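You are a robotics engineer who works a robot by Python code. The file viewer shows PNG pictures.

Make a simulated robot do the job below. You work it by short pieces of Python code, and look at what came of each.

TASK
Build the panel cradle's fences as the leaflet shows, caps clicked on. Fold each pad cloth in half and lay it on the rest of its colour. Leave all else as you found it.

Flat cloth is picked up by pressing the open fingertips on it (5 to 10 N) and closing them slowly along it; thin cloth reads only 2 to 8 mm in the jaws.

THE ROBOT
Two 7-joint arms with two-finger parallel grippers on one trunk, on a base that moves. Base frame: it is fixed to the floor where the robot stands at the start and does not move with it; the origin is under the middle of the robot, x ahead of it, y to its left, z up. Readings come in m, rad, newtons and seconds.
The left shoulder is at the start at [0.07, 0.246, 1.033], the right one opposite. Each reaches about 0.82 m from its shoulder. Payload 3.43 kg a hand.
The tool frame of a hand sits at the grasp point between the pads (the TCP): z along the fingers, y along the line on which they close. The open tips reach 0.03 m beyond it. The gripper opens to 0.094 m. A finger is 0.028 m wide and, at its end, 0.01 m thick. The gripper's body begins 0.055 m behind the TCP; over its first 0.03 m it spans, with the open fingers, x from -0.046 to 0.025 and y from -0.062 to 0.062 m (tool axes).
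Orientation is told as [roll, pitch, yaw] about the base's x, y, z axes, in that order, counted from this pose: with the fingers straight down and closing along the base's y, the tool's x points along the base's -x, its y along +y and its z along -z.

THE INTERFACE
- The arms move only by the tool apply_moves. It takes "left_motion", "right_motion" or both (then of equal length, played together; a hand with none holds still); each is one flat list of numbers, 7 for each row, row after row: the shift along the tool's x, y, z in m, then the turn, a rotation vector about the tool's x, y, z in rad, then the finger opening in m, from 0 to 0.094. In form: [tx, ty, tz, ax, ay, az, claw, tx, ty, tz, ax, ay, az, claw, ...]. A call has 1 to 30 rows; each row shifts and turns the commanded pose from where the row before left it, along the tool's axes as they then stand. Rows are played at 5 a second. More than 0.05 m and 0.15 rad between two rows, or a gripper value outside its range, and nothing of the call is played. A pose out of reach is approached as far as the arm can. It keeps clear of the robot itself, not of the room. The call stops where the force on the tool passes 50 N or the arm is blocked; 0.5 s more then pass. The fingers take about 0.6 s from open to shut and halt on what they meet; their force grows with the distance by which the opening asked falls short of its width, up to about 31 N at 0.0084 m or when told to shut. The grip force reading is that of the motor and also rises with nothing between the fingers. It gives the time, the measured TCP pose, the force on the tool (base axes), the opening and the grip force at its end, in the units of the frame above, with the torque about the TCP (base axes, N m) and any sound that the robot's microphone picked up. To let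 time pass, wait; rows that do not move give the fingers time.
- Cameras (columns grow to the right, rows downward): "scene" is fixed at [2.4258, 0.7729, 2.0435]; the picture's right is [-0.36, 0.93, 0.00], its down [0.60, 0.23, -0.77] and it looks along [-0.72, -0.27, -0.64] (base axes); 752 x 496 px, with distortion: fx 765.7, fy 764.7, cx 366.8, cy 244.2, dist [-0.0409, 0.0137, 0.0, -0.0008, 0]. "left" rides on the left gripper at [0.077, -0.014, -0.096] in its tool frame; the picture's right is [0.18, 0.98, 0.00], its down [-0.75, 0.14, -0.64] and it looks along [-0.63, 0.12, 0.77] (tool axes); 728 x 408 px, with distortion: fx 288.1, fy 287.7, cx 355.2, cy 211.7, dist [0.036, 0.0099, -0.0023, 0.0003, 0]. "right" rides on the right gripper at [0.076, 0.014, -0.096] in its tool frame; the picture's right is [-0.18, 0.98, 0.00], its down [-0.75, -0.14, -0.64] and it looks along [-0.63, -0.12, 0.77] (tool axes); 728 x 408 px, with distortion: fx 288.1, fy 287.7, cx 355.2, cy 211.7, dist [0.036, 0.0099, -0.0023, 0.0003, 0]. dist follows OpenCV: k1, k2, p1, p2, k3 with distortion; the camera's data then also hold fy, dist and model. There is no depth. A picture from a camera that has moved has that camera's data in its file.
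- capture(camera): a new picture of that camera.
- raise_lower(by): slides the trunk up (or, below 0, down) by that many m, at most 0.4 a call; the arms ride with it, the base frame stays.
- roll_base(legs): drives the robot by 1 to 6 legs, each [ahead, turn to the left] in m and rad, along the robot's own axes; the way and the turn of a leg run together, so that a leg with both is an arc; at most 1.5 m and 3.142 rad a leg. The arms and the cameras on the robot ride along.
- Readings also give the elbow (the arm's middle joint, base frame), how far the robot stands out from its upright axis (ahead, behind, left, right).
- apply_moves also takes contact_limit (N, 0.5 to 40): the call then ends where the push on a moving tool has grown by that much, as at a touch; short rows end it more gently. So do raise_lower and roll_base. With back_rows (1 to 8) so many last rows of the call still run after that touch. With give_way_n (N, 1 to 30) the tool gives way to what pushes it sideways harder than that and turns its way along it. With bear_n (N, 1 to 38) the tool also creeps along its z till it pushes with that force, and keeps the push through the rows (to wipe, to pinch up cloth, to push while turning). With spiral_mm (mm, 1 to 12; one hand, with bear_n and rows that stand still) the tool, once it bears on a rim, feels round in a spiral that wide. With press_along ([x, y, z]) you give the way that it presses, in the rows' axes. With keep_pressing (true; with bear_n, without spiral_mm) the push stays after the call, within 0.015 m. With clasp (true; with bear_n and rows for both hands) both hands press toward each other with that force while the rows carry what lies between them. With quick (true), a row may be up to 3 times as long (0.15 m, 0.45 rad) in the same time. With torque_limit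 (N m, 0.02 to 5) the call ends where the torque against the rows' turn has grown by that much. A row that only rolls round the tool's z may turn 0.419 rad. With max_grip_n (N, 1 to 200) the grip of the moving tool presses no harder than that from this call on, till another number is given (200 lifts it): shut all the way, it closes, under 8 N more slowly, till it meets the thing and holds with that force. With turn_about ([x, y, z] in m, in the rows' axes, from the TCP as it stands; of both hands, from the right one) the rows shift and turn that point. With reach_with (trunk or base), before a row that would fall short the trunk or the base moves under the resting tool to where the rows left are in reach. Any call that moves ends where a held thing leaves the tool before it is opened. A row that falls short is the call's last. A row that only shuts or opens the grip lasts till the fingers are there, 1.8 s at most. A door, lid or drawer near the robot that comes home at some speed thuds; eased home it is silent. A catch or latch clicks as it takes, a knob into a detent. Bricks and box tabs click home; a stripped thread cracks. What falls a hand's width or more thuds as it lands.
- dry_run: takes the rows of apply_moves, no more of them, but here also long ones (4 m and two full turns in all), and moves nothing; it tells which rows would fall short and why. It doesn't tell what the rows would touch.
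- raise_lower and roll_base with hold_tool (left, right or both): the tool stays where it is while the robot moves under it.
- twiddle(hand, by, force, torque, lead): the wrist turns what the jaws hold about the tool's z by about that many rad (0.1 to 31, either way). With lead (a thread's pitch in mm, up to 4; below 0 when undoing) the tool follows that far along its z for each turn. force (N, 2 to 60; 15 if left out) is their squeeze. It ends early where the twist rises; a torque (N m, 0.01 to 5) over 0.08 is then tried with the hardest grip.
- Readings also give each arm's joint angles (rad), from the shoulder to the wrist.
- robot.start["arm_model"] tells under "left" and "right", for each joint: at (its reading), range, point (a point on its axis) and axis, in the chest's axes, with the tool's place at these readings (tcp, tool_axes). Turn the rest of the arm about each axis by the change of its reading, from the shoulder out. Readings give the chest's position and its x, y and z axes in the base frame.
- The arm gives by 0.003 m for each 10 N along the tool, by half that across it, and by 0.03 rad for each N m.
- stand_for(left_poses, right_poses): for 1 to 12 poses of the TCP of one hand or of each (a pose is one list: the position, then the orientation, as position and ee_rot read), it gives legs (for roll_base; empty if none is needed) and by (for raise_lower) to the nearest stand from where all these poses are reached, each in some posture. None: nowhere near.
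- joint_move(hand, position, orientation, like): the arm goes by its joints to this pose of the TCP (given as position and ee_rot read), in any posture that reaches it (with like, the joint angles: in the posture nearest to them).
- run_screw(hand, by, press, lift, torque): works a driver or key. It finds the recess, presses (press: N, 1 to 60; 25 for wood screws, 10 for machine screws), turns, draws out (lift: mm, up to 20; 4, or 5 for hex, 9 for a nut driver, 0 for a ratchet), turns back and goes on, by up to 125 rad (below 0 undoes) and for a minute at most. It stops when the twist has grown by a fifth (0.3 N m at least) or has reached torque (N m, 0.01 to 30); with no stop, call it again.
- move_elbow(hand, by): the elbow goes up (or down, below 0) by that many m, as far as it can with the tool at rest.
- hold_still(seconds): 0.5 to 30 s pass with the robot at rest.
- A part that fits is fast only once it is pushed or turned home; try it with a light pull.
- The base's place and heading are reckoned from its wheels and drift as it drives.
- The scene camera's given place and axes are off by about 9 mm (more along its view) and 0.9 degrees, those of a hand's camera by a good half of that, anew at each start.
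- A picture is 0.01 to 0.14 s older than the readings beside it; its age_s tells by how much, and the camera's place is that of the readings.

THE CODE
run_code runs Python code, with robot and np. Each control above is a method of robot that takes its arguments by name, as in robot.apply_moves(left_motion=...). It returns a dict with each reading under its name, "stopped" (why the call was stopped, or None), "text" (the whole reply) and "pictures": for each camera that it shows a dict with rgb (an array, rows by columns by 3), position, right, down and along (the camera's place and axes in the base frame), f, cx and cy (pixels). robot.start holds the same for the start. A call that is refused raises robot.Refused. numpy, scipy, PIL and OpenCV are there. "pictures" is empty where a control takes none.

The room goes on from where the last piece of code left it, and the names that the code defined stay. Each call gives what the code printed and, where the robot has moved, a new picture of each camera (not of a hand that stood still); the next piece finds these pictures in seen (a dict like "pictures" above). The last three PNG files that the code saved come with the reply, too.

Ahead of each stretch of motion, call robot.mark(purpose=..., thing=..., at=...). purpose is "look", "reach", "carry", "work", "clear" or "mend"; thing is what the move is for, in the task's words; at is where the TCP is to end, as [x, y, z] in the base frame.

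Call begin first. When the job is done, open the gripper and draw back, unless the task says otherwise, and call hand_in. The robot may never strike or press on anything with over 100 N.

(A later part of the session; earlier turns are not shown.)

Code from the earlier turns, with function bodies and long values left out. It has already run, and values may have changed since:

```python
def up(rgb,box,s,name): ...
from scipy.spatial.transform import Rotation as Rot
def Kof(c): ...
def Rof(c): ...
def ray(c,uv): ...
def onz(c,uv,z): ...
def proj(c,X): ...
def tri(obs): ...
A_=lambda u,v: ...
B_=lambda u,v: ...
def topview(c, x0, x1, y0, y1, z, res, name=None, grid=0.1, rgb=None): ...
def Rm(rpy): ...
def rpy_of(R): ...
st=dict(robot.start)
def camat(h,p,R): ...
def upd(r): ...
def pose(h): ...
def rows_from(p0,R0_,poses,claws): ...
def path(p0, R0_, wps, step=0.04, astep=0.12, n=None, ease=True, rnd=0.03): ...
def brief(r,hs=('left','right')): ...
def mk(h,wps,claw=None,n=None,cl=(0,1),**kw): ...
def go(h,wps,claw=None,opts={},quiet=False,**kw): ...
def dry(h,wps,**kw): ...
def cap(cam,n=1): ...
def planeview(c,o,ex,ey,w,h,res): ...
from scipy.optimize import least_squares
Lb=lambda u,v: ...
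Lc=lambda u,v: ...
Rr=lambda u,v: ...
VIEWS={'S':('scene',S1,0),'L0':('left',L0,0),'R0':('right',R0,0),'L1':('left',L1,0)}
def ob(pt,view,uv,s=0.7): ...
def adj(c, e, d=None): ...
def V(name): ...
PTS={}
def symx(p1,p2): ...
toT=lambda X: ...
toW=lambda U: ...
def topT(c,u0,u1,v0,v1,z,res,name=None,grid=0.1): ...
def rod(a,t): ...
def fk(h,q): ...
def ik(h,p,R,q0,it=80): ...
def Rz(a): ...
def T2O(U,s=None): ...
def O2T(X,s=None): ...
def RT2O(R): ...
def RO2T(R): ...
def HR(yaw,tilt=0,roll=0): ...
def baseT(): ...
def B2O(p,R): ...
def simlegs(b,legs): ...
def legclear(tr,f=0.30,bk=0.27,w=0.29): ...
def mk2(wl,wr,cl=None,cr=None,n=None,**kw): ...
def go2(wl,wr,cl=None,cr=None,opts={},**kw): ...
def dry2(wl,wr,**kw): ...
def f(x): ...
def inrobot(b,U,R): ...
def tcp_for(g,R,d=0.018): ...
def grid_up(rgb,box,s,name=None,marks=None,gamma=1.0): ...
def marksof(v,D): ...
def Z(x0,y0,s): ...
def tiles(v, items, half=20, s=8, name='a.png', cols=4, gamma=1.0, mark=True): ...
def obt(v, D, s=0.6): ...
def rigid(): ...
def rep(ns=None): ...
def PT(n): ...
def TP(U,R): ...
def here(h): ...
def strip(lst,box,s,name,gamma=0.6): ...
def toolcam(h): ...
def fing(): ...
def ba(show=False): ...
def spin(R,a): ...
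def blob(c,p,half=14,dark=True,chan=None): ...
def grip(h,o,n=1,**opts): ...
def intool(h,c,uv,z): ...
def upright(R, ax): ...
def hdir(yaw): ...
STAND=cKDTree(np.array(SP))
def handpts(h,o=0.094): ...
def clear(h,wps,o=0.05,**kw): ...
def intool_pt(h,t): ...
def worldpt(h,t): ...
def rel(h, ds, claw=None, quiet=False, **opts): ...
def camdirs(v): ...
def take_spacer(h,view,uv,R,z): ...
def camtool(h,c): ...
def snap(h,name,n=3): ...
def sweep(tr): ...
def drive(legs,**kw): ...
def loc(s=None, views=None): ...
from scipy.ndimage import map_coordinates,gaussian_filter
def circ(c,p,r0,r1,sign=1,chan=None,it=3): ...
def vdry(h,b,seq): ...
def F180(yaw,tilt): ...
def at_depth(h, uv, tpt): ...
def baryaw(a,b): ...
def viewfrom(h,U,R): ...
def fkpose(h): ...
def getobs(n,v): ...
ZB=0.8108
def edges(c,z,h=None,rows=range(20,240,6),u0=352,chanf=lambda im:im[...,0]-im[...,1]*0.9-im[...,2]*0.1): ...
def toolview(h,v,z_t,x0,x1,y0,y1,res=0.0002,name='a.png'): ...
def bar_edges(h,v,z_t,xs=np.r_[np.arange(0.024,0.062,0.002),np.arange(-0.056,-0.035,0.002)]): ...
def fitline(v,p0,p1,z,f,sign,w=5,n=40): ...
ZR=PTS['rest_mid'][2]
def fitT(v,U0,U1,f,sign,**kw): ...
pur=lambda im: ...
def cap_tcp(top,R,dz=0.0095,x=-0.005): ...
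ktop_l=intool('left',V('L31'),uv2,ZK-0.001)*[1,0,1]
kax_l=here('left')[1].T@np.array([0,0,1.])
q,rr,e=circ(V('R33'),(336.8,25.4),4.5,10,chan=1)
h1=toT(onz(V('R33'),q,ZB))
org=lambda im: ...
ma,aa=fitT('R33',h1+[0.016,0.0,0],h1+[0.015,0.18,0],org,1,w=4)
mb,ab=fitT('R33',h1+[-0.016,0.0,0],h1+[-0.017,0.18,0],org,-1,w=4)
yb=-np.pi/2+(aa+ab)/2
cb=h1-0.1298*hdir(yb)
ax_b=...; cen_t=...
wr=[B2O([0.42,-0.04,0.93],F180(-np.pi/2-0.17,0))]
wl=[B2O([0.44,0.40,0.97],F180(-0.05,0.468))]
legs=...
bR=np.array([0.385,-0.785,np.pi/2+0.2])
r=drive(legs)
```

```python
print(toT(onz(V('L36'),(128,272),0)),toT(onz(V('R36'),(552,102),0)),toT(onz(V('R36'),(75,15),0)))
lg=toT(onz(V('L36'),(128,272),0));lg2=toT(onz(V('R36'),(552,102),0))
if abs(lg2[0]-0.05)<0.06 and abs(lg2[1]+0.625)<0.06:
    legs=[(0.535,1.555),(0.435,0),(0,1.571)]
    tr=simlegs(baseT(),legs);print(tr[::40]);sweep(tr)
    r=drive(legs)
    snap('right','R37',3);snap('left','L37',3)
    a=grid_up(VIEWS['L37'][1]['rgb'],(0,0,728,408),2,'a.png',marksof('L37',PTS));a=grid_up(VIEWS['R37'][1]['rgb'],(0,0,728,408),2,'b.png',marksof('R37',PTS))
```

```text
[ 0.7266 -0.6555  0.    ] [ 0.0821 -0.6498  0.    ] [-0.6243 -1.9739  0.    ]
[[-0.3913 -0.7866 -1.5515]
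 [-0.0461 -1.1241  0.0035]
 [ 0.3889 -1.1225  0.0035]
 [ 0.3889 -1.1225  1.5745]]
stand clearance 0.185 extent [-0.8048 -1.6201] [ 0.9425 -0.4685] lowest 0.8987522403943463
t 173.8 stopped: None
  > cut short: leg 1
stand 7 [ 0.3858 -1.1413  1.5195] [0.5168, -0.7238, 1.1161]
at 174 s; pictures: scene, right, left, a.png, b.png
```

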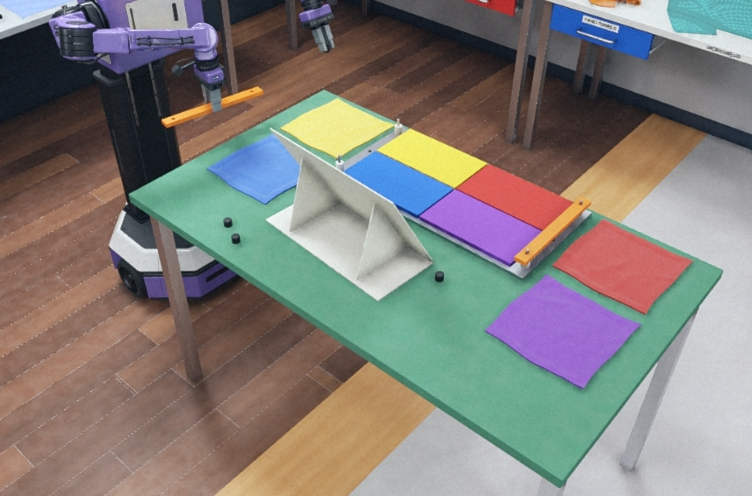

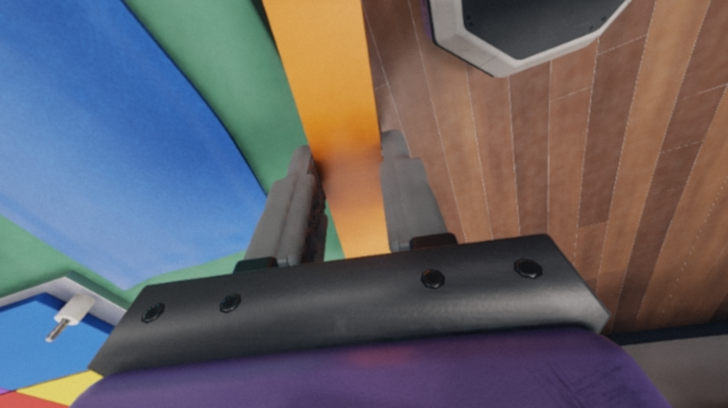

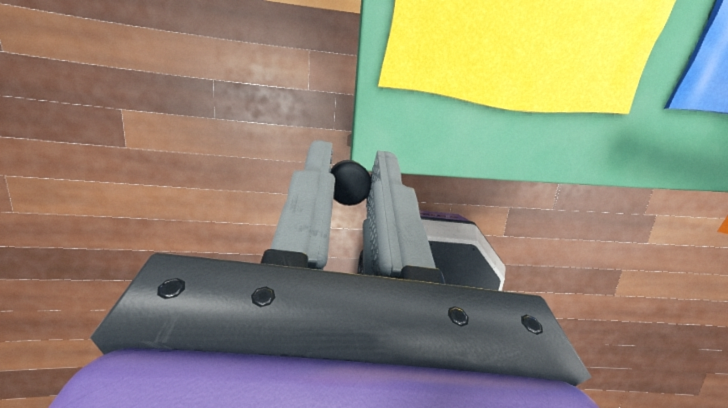

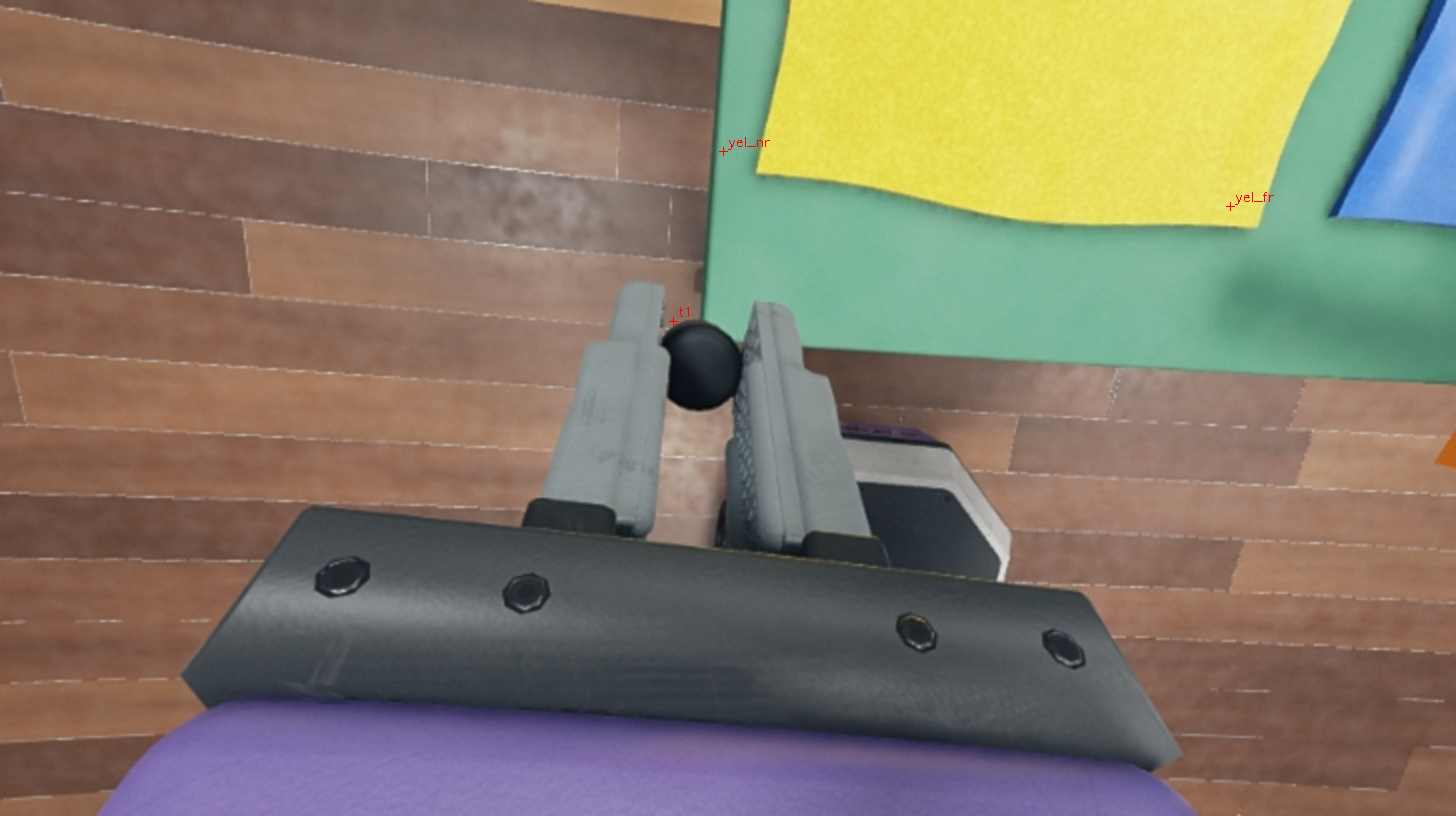

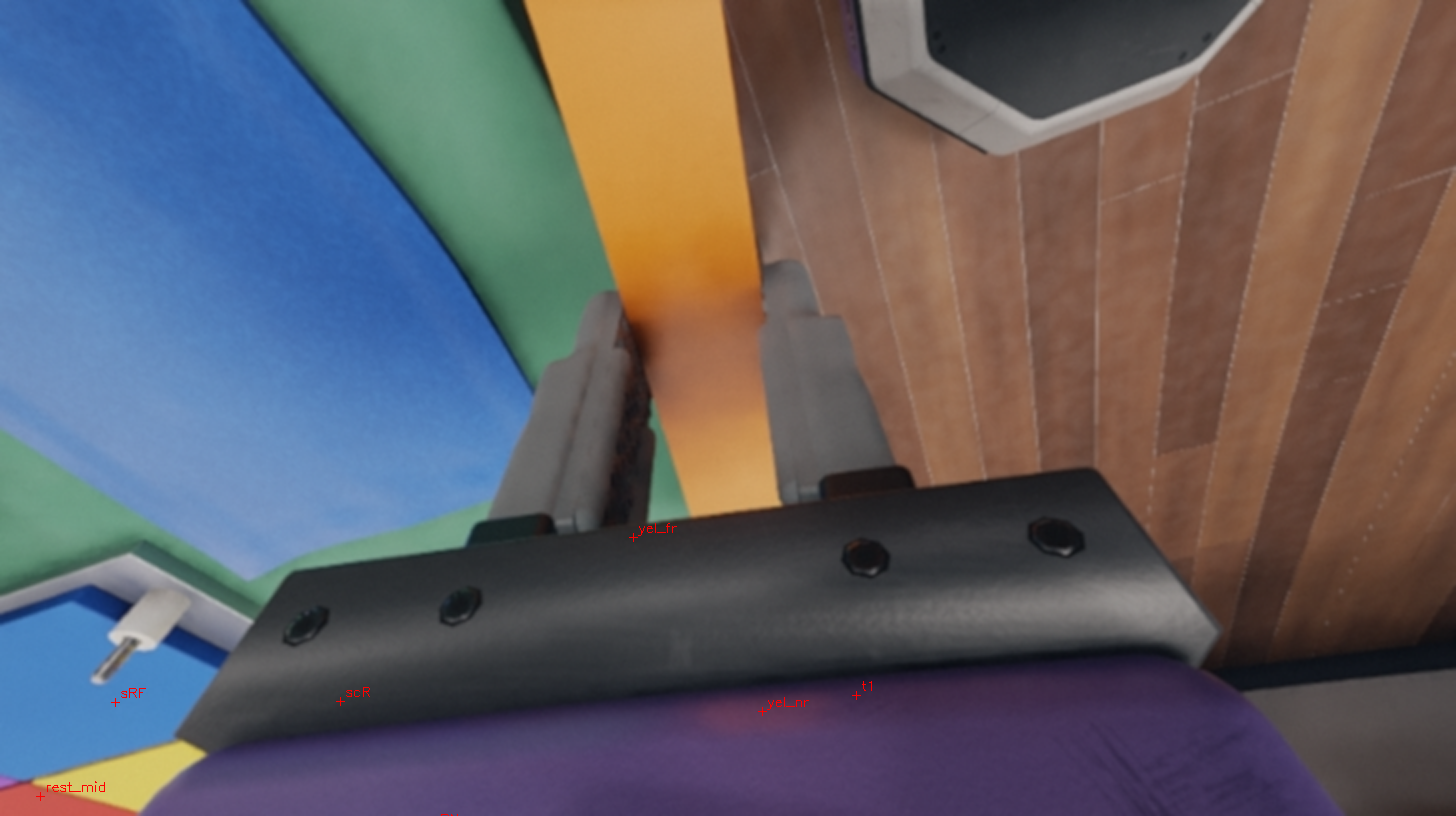

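```python
a=Z(0,0,2)
ob('yel_nr','L37',a(757,173),1);ob('yel_fr','L37',a(1257,227),1);ob('sRF','R37',a(98,681),1);ob('rest_mid','R37',a(30,781),2)
loc()
b=baseT();bR=np.array([0.385,-0.785,np.pi/2+0.2])
d=bR[:2]-b[:2];a_=np.arctan2(d[1],d[0]);t=2*(a_-b[2])
legs=[(np.linalg.norm(d),t),(0,bR[2]-b[2]-t)];tr=simlegs(b,legs);print(legs,tr[::20]);sweep(tr)
for t_ in tr[::10]:
    q=Rz(t_[2])@np.array([0.42+0.027,-0.04-0.158,0])+[t_[0],t_[1],0.9];print(q.round(3),round(STAND.query(q)[0],3),end='; ')
```

```text
loc [-0.0119 -0.0093  0.0337] cost 4.4 [ 0.3695 -1.1323  1.5197]
[(np.float64(0.3476482585414341), np.float64(0.013023431919174211)), (0, np.float64(0.2380710427324333))] [[ 0.3695 -1.1323  1.5197]
 [ 0.3778 -0.9587  1.5262]
 [ 0.385  -0.785   1.5327]
 [ 0.385  -0.785   1.6518]
 [ 0.385  -0.785   1.7708]]
stand clearance 0.041 extent [-0.2303 -1.1243] [ 0.8176 -0.2785] lowest 0.8984891351663986
[ 0.59  -0.696  0.9  ] 0.409; [ 0.593 -0.608  0.9  ] 0.326; [ 0.596 -0.521  0.9  ] 0.246; [ 0.598 -0.433  0.9  ] 0.172; [ 0.6   -0.346  0.9  ] 0.119; [ 0.573 -0.334  0.9  ] 0.093; [ 0.546 -0.323  0.9  ] 0.067; [ 0.518 -0.315  0.9  ] 0.042; [ 0.49  -0.308  0.9  ] 0.018;
at 174 s; pictures: none, as the robot has not moved
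```

```python
bR=np.array([0.385,-0.83,np.pi/2+0.2])
vdry('right',bR,[([0.27,-0.34,0.915],F180(0,0)),([0.196,-0.304,0.90],F180(0,0)),([0.196,-0.304,0.87],F180(0,0))])
d=bR[:2]-b[:2];a_=np.arctan2(d[1],d[0]);t=2*(a_-b[2])
legs=[(np.linalg.norm(d),t),(0,bR[2]-b[2]-t)];tr=simlegs(b,legs);sweep(tr)
print(min(STAND.query(Rz(t_[2])@np.array([0.447,-0.198,0])+[t_[0],t_[1],0.9])[0] for t_ in tr))
r=drive(legs)
snap('right','R38',3);snap('left','L38',3)
a=grid_up(VIEWS['L38'][1]['rgb'],(0,0,728,408),2,'a.png',marksof('L38',PTS));a=grid_up(VIEWS['R38'][1]['rgb'],(0,0,728,408),2,'b.png',marksof('R38',PTS))
```

```text
right every row is in reach
stand clearance 0.068 extent [-0.2303 -1.1243] [ 0.8217 -0.3182] lowest 0.8984891351663986
0.05799323705262086
t 177.1 stopped: None
stand 8 [ 0.3818 -0.8307  1.7777] [0.6477, -0.4516, 1.1161]
at 177 s; pictures: scene, right, left, a.png, b.png
```

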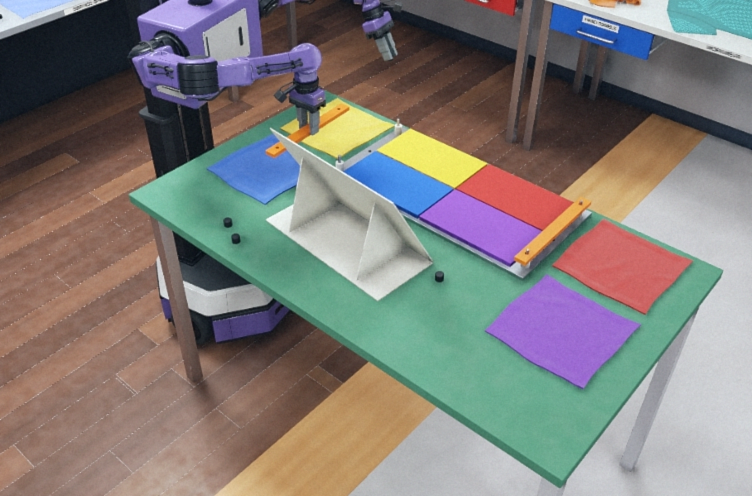

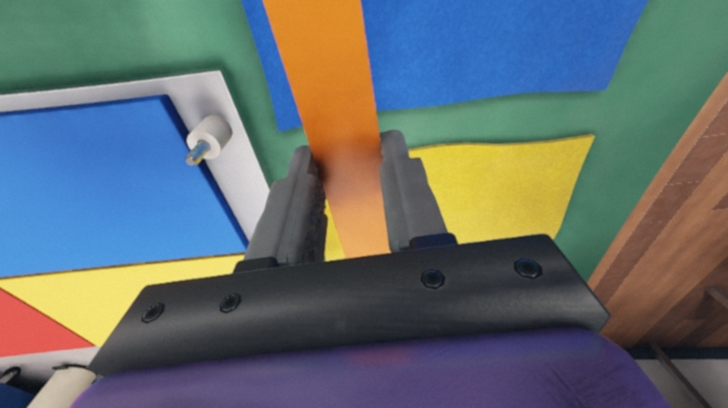

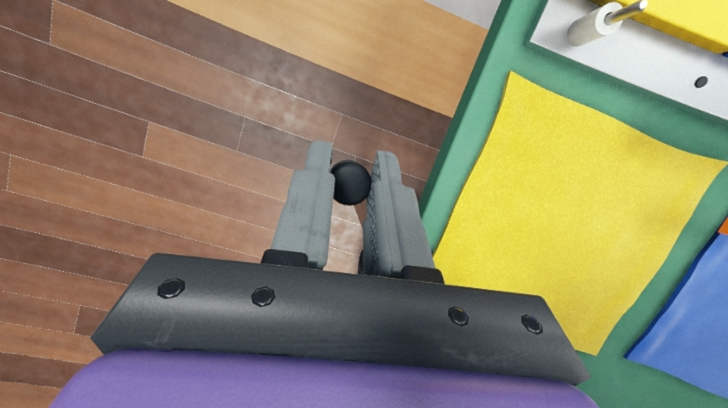

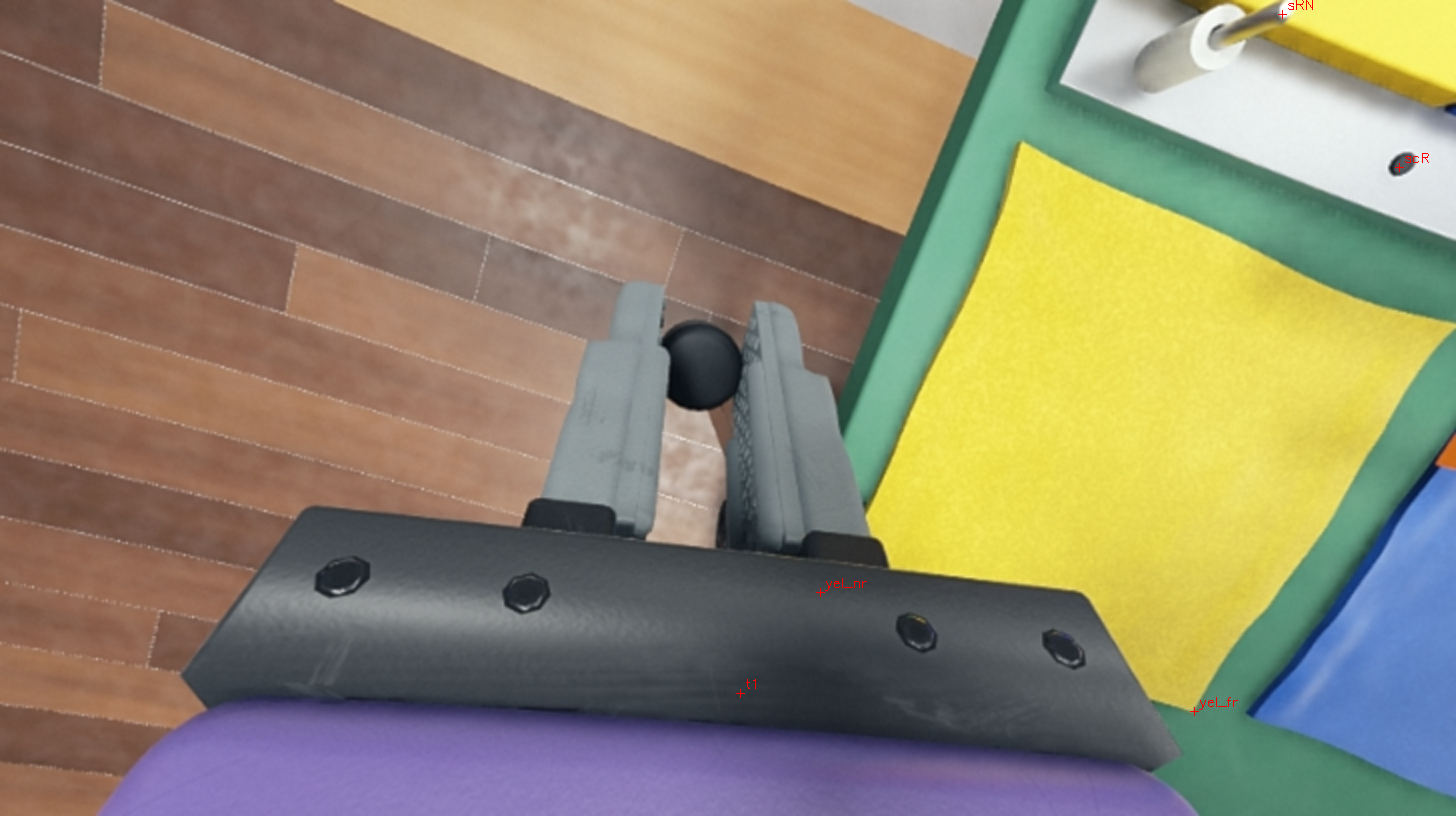

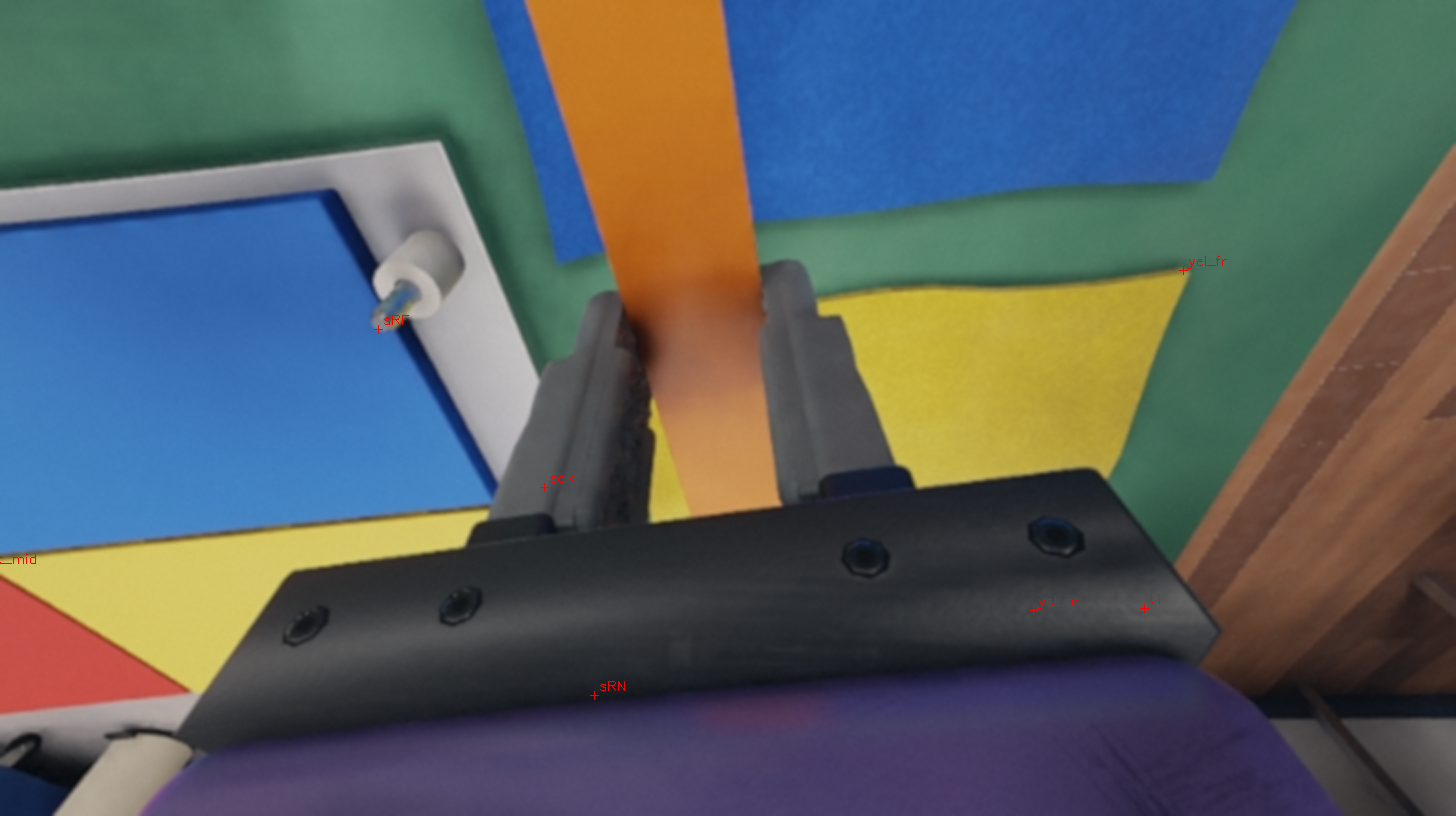

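```python
a=Z(0,0,2)
q,rr,e=circ(V('L38'),(701,81.6),4,9);ob('scR','L38',q,0.3)
ob('yel_fr','L38',a(1194,711),1);ob('yel_fr','R38',a(1190,269),1);ob('sRF','R38',a(382,322),1);ob('sRN','L38',a(1287,10),1.5)
loc()
Rp=upright(F180(0,0),ax_b)
Rkl=upright(F180(np.pi/2,0.468),kax_l)
wr=[TP([0.275,-0.343,0.915],Rp)];wl=[TP([-0.015,-0.33,0.955],Rkl)]
r=dry2(wl,wr,step=0.03)
if 'short' not in r['text']:
    go2(wl,wr,step=0.03);print(O2T(st['right_elbow']))
    snap('right','R39');snap('left','L39')
    tiles('R39',dict(sRF=PTS['sRF']),half=20,s=10,name='a.png');tiles('L39',dict(sRN=PTS['sRN'],scR=PTS['scR']),half=20,s=10,name='b.png')
```

```text
loc [-0.0126 -0.0121  0.0369] cost 10.2 [ 0.3827 -0.8311  1.7809]
8 rows; every row is in reach
t 179.1 stopped: None
  left [0.4756 0.1638 0.955 ] [-0.005  0.471 -1.971] F [-0.3, 0.2, -1.1] T [0.05, -0.07, 0.02] open 0.0208 gf 31.0
  right [0.7376 0.0397 0.9144] [-0.002  0.002  2.747] F [-0.2, 0.8, -0.7] T [-0.11, -0.02, 0.01] open 0.0312 gf 30.5
  > left joints allow a turn about the tool's z of: [0.698, -6.283]
  > right joints allow a turn about the tool's z of: [0.524, -5.411]
[ 0.5927 -0.4261  1.176 ]
at 179 s; pictures: scene, right, left, a.png, b.png
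```

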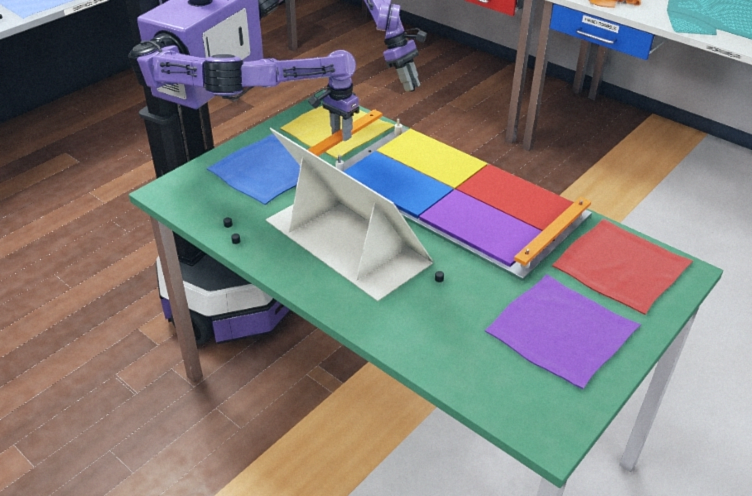

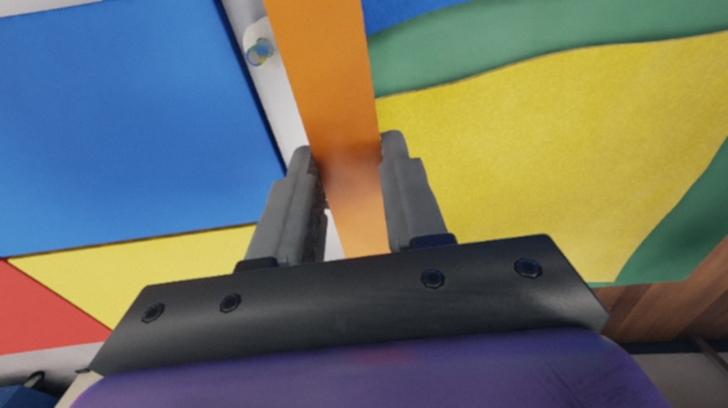

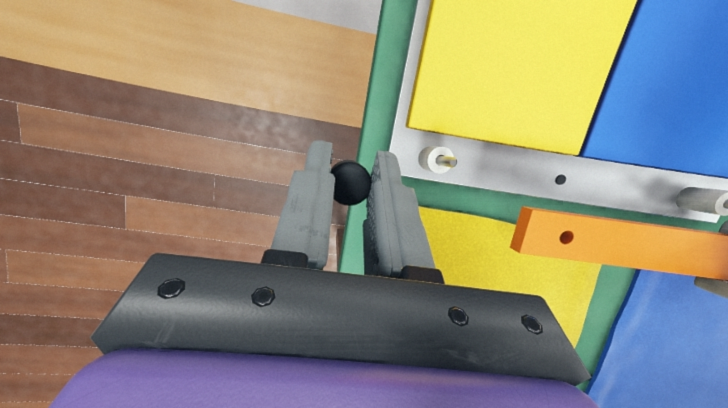

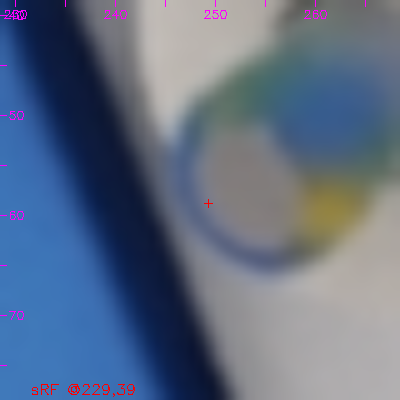

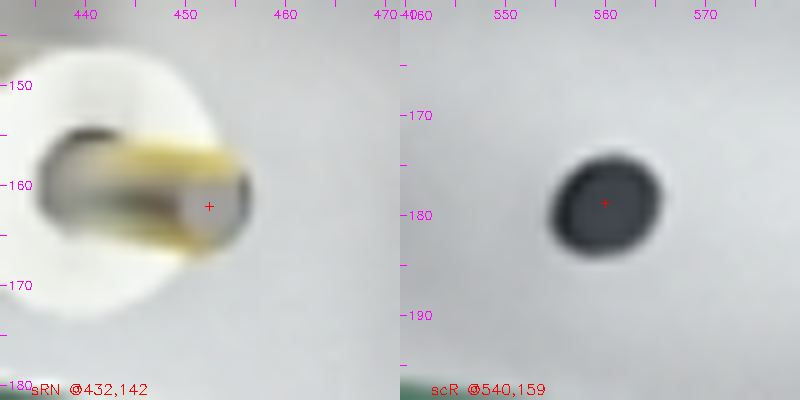

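```python
ZS=PTS['sRF'][2];print(ZS)
S_=toT(onz(V('R39'),(253.3,57.3),ZS));print('stud R39',S_)
blu=lambda im:im[...,2]
print('R39');e_a=fitT('R39',[0.33,S_[1]+0.0228,ZR],[0.245,S_[1]+0.0228,ZR],blu,-1,w=4);g_a=fitT('R39',[0.197,-0.26,ZR],[0.197,-0.12,ZR],blu,-1,w=4)
SN=toT(onz(V('L39'),(452.6,162.2),ZS));q,rr,e=circ(V('L39'),(560,179),3.5,8);SC=toT(onz(V('L39'),q,PTS['scR'][2]));print('L39 stud',SN,'screw',SC)
q,rr,e=circ(V('L39'),(566,237),4,10,chan=1);zt_=here('right')[0][2]-cen_t[2]
print('hole by left',toT(onz(V('L39'),q,zt_)),'by right tool',intool_pt('right',np.array([-0.1298,0,cen_t[2]])),rr)
ys_=e_a[1]*0.3+g_a[1]*0.7;print(ys_)
Rp=upright(F180(ys_+0.0015,0),ax_b)
cT=S_-0.1298*hdir(ys_);tp=np.array([cT[0],cT[1],ZS+0.005+cen_t[2]+0.0125])
if abs(ys_)<0.012:
    go('right',[TP(tp,Rp)],step=0.03)
    p,R=here('right');print(p-tp,Rot.from_matrix(R@Rp.T).as_rotvec(),O2T(st['right_elbow']))
    snap('right','R40');snap('left','L40')
    print('R40');e_b=fitT('R40',[0.255,e_a[0][1],ZR],[0.205,e_a[0][1],ZR],blu,-1,w=4);g_b=fitT('R40',[0.197,-0.27,ZR],[0.197,-0.13,ZR],blu,-1,w=4)
    hp=intool_pt('right',np.array([-0.1298,0,cen_t[2]]));q,rr,e=circ(V('L40'),proj(V('L40'),toW(hp))[0],3.5,10,chan=1)
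    print('hole by left',toT(onz(V('L40'),q,hp[2])),'by right tool',hp,'stud by left',SN,rr,e)
    tiles('L40',dict(hole=toW([SN[0],SN[1],hp[2]])),half=24,s=10,name='a.png')
```

```text
0.8624572497119612
stud R39 [ 0.3265 -0.3062  0.8625]
R39
line [ 0.2917 -0.2833] angle -0.006 len 0.085 res 6e-05
line [ 0.2002 -0.1919] angle -0.0051 len 0.138 res 6e-05
L39 stud [ 0.0665 -0.3038  0.8625] screw [ 0.1967 -0.3042  0.8111]
hole by left [ 0.1459 -0.3426  0.8938] by right tool [ 0.1455 -0.3432  0.8935] 6.687614539960036
-0.00536744286479136
t 180.5 stopped: None
  right [0.68   0.1044 0.9014] [-0.002  0.     2.74 ] F [-0.2, 0.0, -1.1] T [-0.01, -0.05, -0.02] open 0.0312 gf 30.6
  > right joints allow a turn about the tool's z of: [0.698, -5.236]
[ 0.0004 -0.      0.0008] [ 0.     -0.      0.0001] [ 0.4979 -0.4431  1.148 ]
R40
line [ 0.2317 -0.2833] angle 0.0523 len 0.05 res 0.0008
line [ 0.199  -0.2017] angle -0.0052 len 0.139 res 4e-05
hole by left [ 0.0688 -0.3032  0.8808] by right tool [ 0.0673 -0.305   0.8808] stud by left [ 0.0665 -0.3038  0.8625] 5.210830231499612 0.2202625696845475
at 181 s; pictures: scene, right, a.png
```

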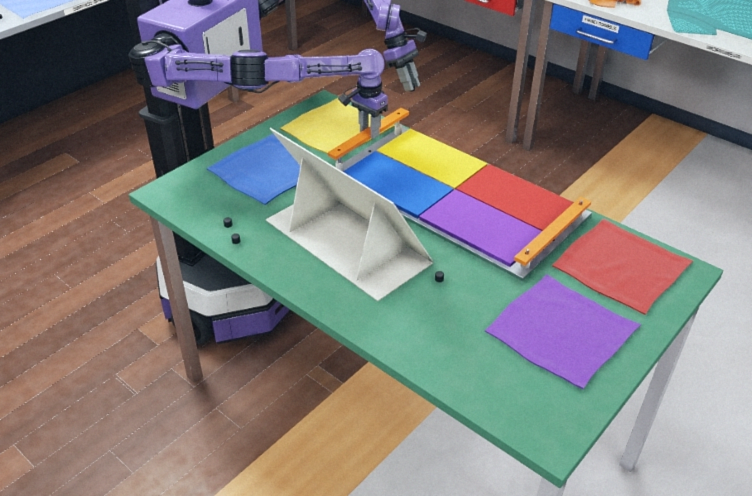

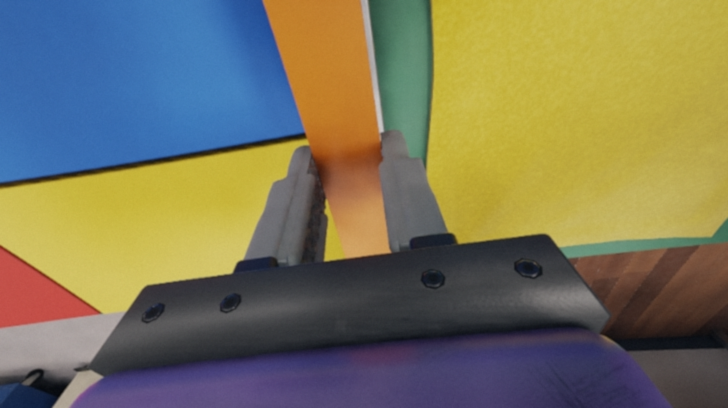

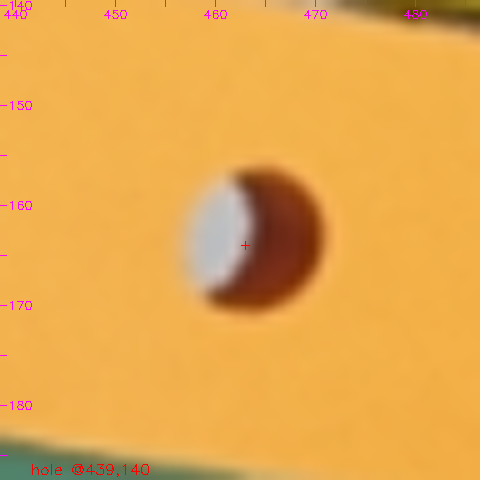

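```python
r=rel('right',[[-0.0008,-0.0003,-0.0015]]+[[0,0,-0.002]]*4+[[0,0,-0.0042]]*5,contact_limit=7);print(here('right')[0])
Sx=cap('scene',2);grid_up(Sx['rgb'],(300,90,430,190),8,'b.png');snap('left','L41',2);
```

```text
t 183.2 stopped: None
  right [0.6789 0.1045 0.8713] [-0.004  0.003  2.74 ] F [0.1, 0.5, 1.0] T [-0.17, -0.21, 0.0] open 0.0312 gf 30.9
  > right joints allow a turn about the tool's z of: [0.698, -5.236]
[ 0.1961 -0.3059  0.8713]
at 183 s; pictures: scene, right, b.png
```

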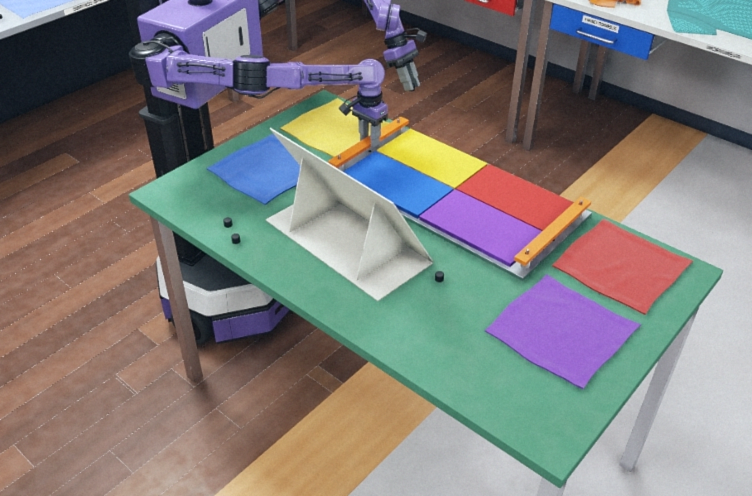

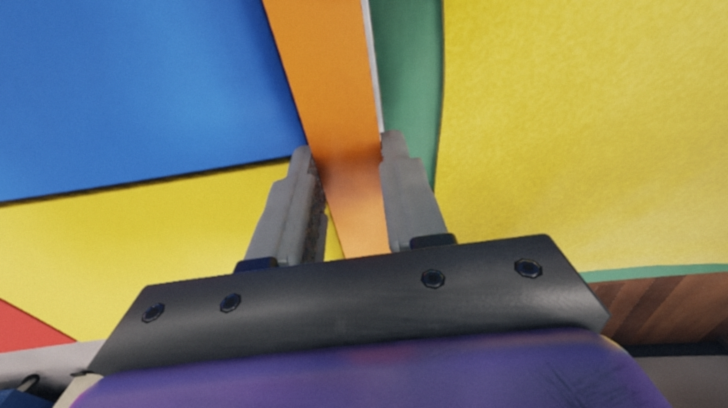

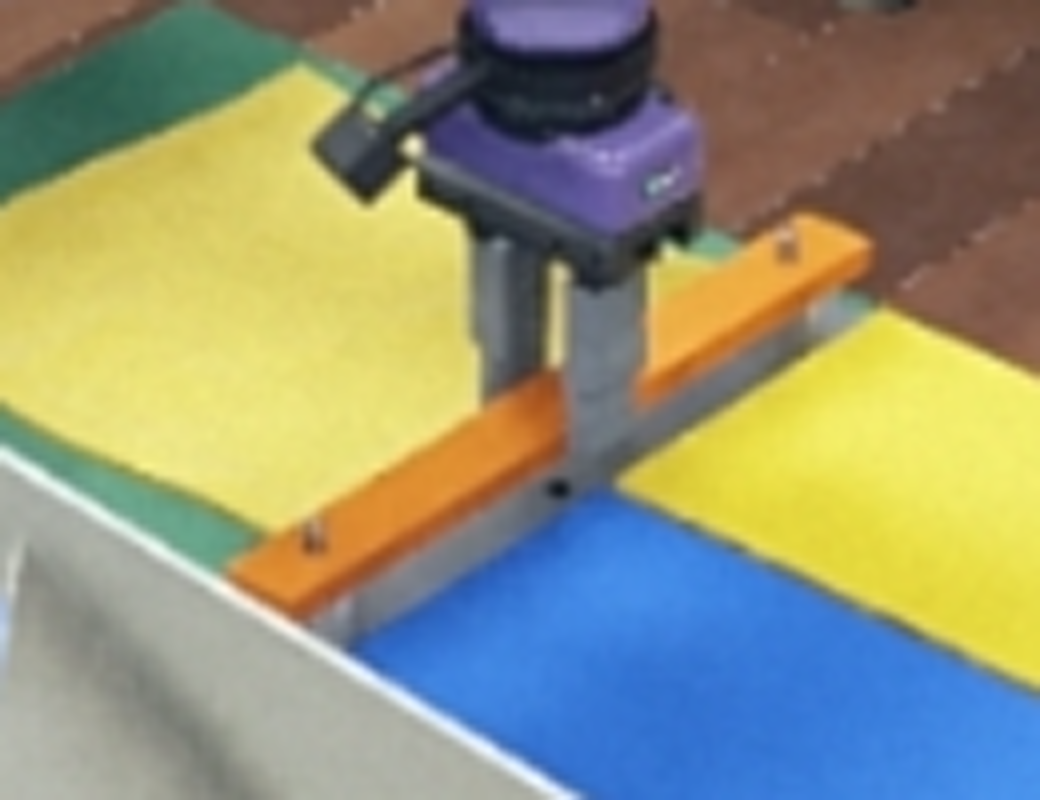

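```python
robot.mark(purpose='clear',thing='fence bar',at=list(T2O(here('right')[0]+[0,0,0.06])))
rel('right',[[0,0,0]],claw=0.052,quiet=True)
HK=0.0178
def capfit(h,v,top0,ax,bg=1):
    # fits the held cap's outline (its arcs between the fingers); gives the middle of its top in the tool frame
    c=toolcam(h);g=VIEWS[v][1]['rgb'].astype('f4')[...,bg];p=proj(c,top0)[0]
    e1=np.array([1.,0,0])-ax*ax[0];e1/=np.linalg.norm(e1);e2=np.cross(ax,e1)
    dn=proj(c,top0+0.002*e1)[0]-p;a0=np.arctan2(dn[1],dn[0])
    th=np.r_[a0+np.linspace(-0.6,0.6,15),a0+np.pi+np.linspace(-0.6,0.6,15)];rs=np.arange(15,32,0.1);E=[]
    for t in th:
        val=map_coordinates(g,[p[1]+rs*np.sin(t),p[0]+rs*np.cos(t)],order=1);E.append(rs[np.gradient(gaussian_filter(val,5)).argmax()])
    E=np.array(E);ph=np.linspace(0,2*np.pi,240,endpoint=False)
    def sil(x):
        t=top0+x[0]*e1+x[1]*e2;ring=x[2]*(np.outer(np.cos(ph),e1)+np.outer(np.sin(ph),e2));out=[]
        for dz in(0.001,HK-0.0005):
            q=proj(c,t-dz*ax+ring)-p;an=np.arctan2(q[:,1],q[:,0]);out.append(np.interp(th,an,np.hypot(*q.T),period=2*np.pi))
        return np.max(out,0)
    s=least_squares(lambda x:sil(x)-E,[0,0,0.011],x_scale=0.001,loss='cauchy',f_scale=0.3);print('capfit',s.x*1000,'res',np.median(np.abs(s.fun)).round(2))
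    return top0+s.x[0]*e1+s.x[1]*e2
ktop_l0=ktop_l+0.001*kax_l
for v in('L33','L38','L39'):kt=capfit('left',v,ktop_l0,kax_l)
ktop_l=kt;kbot_l=ktop_l-HK*kax_l;print(ktop_l,kbot_l)
ykl=np.pi/2;Rkl=upright(F180(ykl,0.468),kax_l)
pre_l=SN+[0,0,0.012]-0.022*hdir(ykl)-Rkl@kbot_l
ykr=0.8;Rkr=F180(ykr,0.3)
def cap_tcp(top,R,dz=0.0105,x=-0.003): return np.array(top)-[0,0,dz]-R@np.array([x,0,0.03])
tk=cap_tcp(PT('K4'),Rkr)
pr,Rr_=here('right')
wr=[TP(pr+[0,0,0.055],Rr_),TP([0.36,-0.40,0.93],F180(0.3,0.05)),TP([0.55,-0.425,0.91],F180(0.5,0.1)),TP(tk+[-0.008,-0.008,0.045],Rkr)]
wl=[TP([0.0,-0.335,0.95],Rkl),TP(pre_l,Rkl)]
print(clear('right',wr,rnd=0.02));r=dry2(wl,wr+[TP(tk,Rkr)],rnd=0.02)
```

```text
capfit [-0.5843 -0.0997 10.9954] res 0.08
capfit [-0.5936 -0.1087 11.0062] res 0.12
capfit [-0.6289 -0.0255 11.0035] res 0.07
[-0.002   0.      0.0206] [-0.01    0.0001  0.0365]
[0.191, 0.201, 0.181, 0.156, 0.135, 0.117, 0.101, 0.081, 0.068, 0.062, 0.055, 0.056, 0.054, 0.054, 0.06, 0.066]
17 rows; every row is in reach
at 184 s; pictures: scene, right
```

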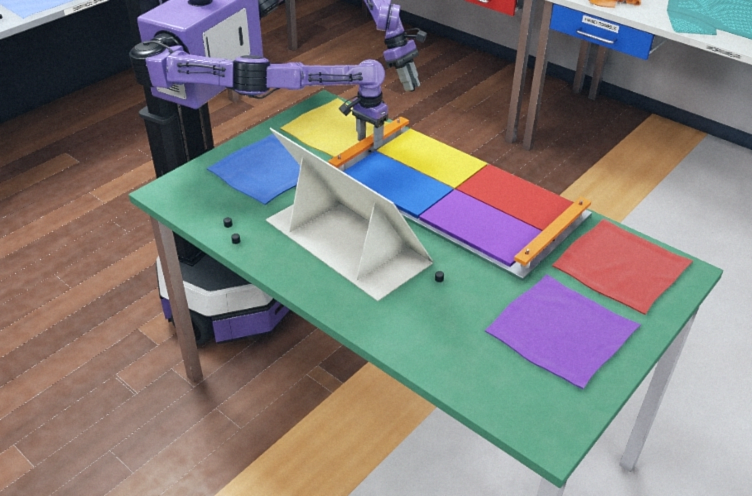

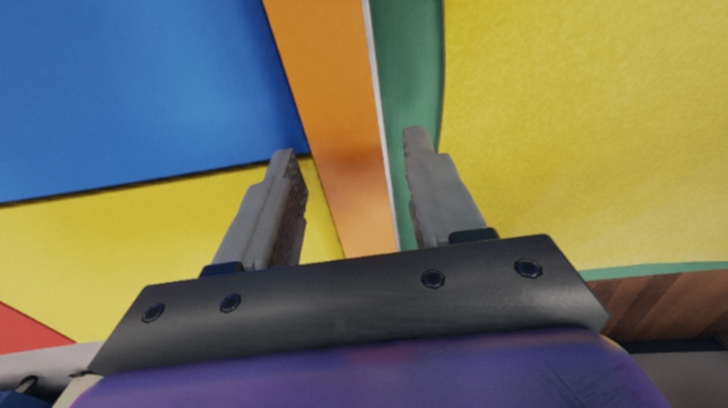

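```python
robot.mark(purpose='carry',thing='cap',at=list(T2O(SN+[0,0,-0.01]-Rkl@kbot_l)))
go2(wl,wr,None,0.042,rnd=0.02)
snap('left','L42');snap('right','R42')
tiles('L42',dict(sRN=toW(SN)),half=24,s=10,name='a.png');tiles('R42',dict(K4=PTS['K4'],K3=PTS['K3']),half=30,s=8,name='b.png')
```

```text
t 187.5 stopped: None
  left [0.5483 0.1285 0.9119] [ 0.002  0.466 -1.967] F [-0.2, 0.6, -0.6] T [-0.01, -0.02, 0.01] open 0.0208 gf 31.3
  right [ 1.0943 -0.1497  0.8789] [-0.004  0.3   -2.747] F [-0.2, 0.4, 0.7] T [-0.07, 0.03, 0.03] open 0.0424 gf 0.0
  > left joints allow a turn about the tool's z of: [1.047, -6.283]
  > right joints allow a turn about the tool's z of: [2.618, -4.189]
at 188 s; pictures: scene, right, left, a.png, b.png
```

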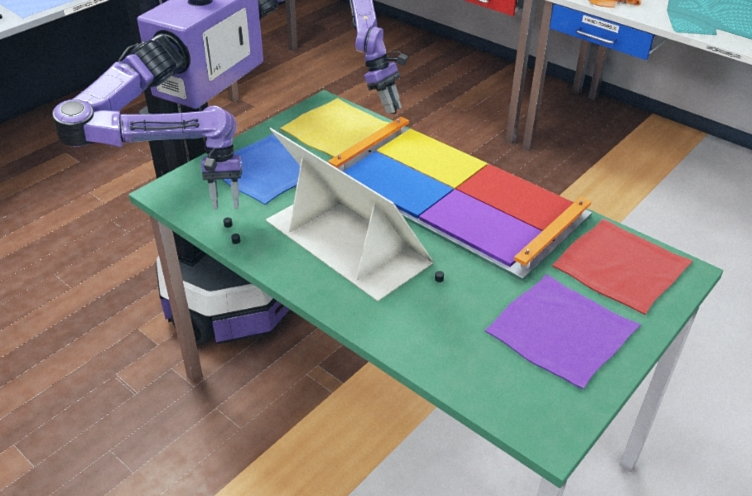

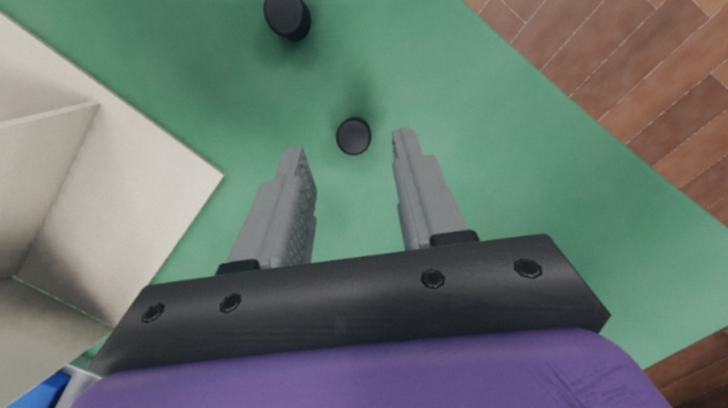

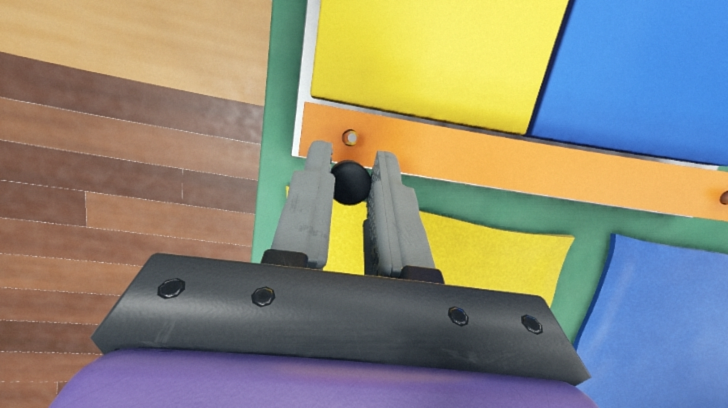

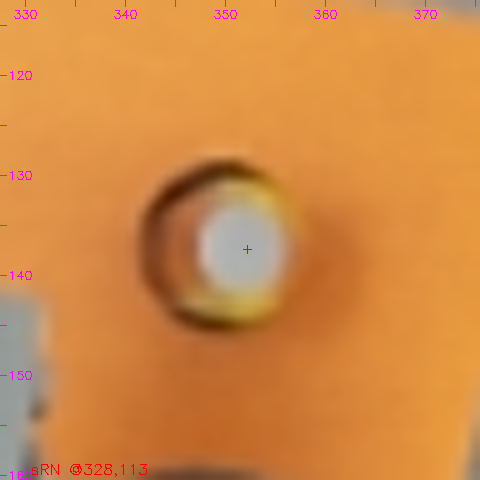

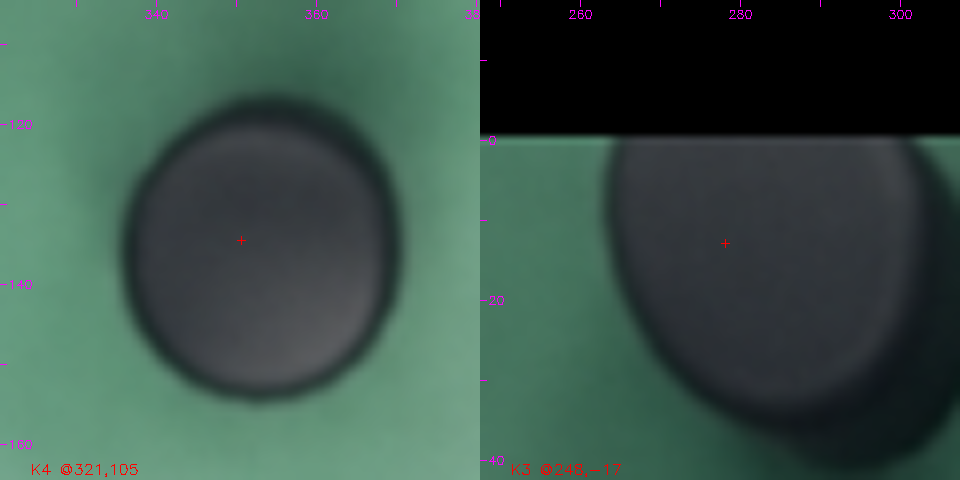

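```python
q,rr,e=circ(V('L42'),(351.7,137.3),3,6.5,sign=-1,chan=2);print(q,rr,e)
SN=toT(onz(V('L42'),q,ZS));print(SN)
Rkl=upright(here('left')[1],kax_l)
go('left',[TP(SN+[0,0,0.004]-Rkl@kbot_l,Rkl)],step=0.013)
err=intool_pt('left',kbot_l)-SN;print(err);F0=np.array(st['left_ft_force'])
robot.mark(purpose='work',thing='cap',at=list(T2O(SN+[0,0,-0.011]-Rkl@kbot_l)))
r=rel('left',[[-err[0],-err[1],-0.001]]+[[0,0,-0.0015]]*10,contact_limit=8)
print(intool_pt('left',kbot_l)-SN,np.array(st['left_ft_force'])-F0)
```

```text
[351.7277 137.3855] 4.433529051661433 0.07002933071899253
[ 0.0662 -0.3038  0.8625]
t 188.4 stopped: None
  left [0.5578 0.1498 0.9037] [ 0.002  0.466 -1.967] F [0.1, -0.1, -1.3] T [0.11, -0.04, 0.04] open 0.0208 gf 31.0
  > left joints allow a turn about the tool's z of: [0.873, -6.283]
[0.0008 0.0002 0.0042]
t 191.0 stopped: None
  left [0.5565 0.1499 0.888 ] [ 0.002  0.466 -1.967] F [0.6, 0.6, 0.3] T [-0.03, 0.06, 0.04] open 0.0208 gf 31.5
  > left joints allow a turn about the tool's z of: [1.047, -6.283]
[-0.0004 -0.0002 -0.0115] [0.5 0.7 1.6]
at 191 s; pictures: scene, left
```

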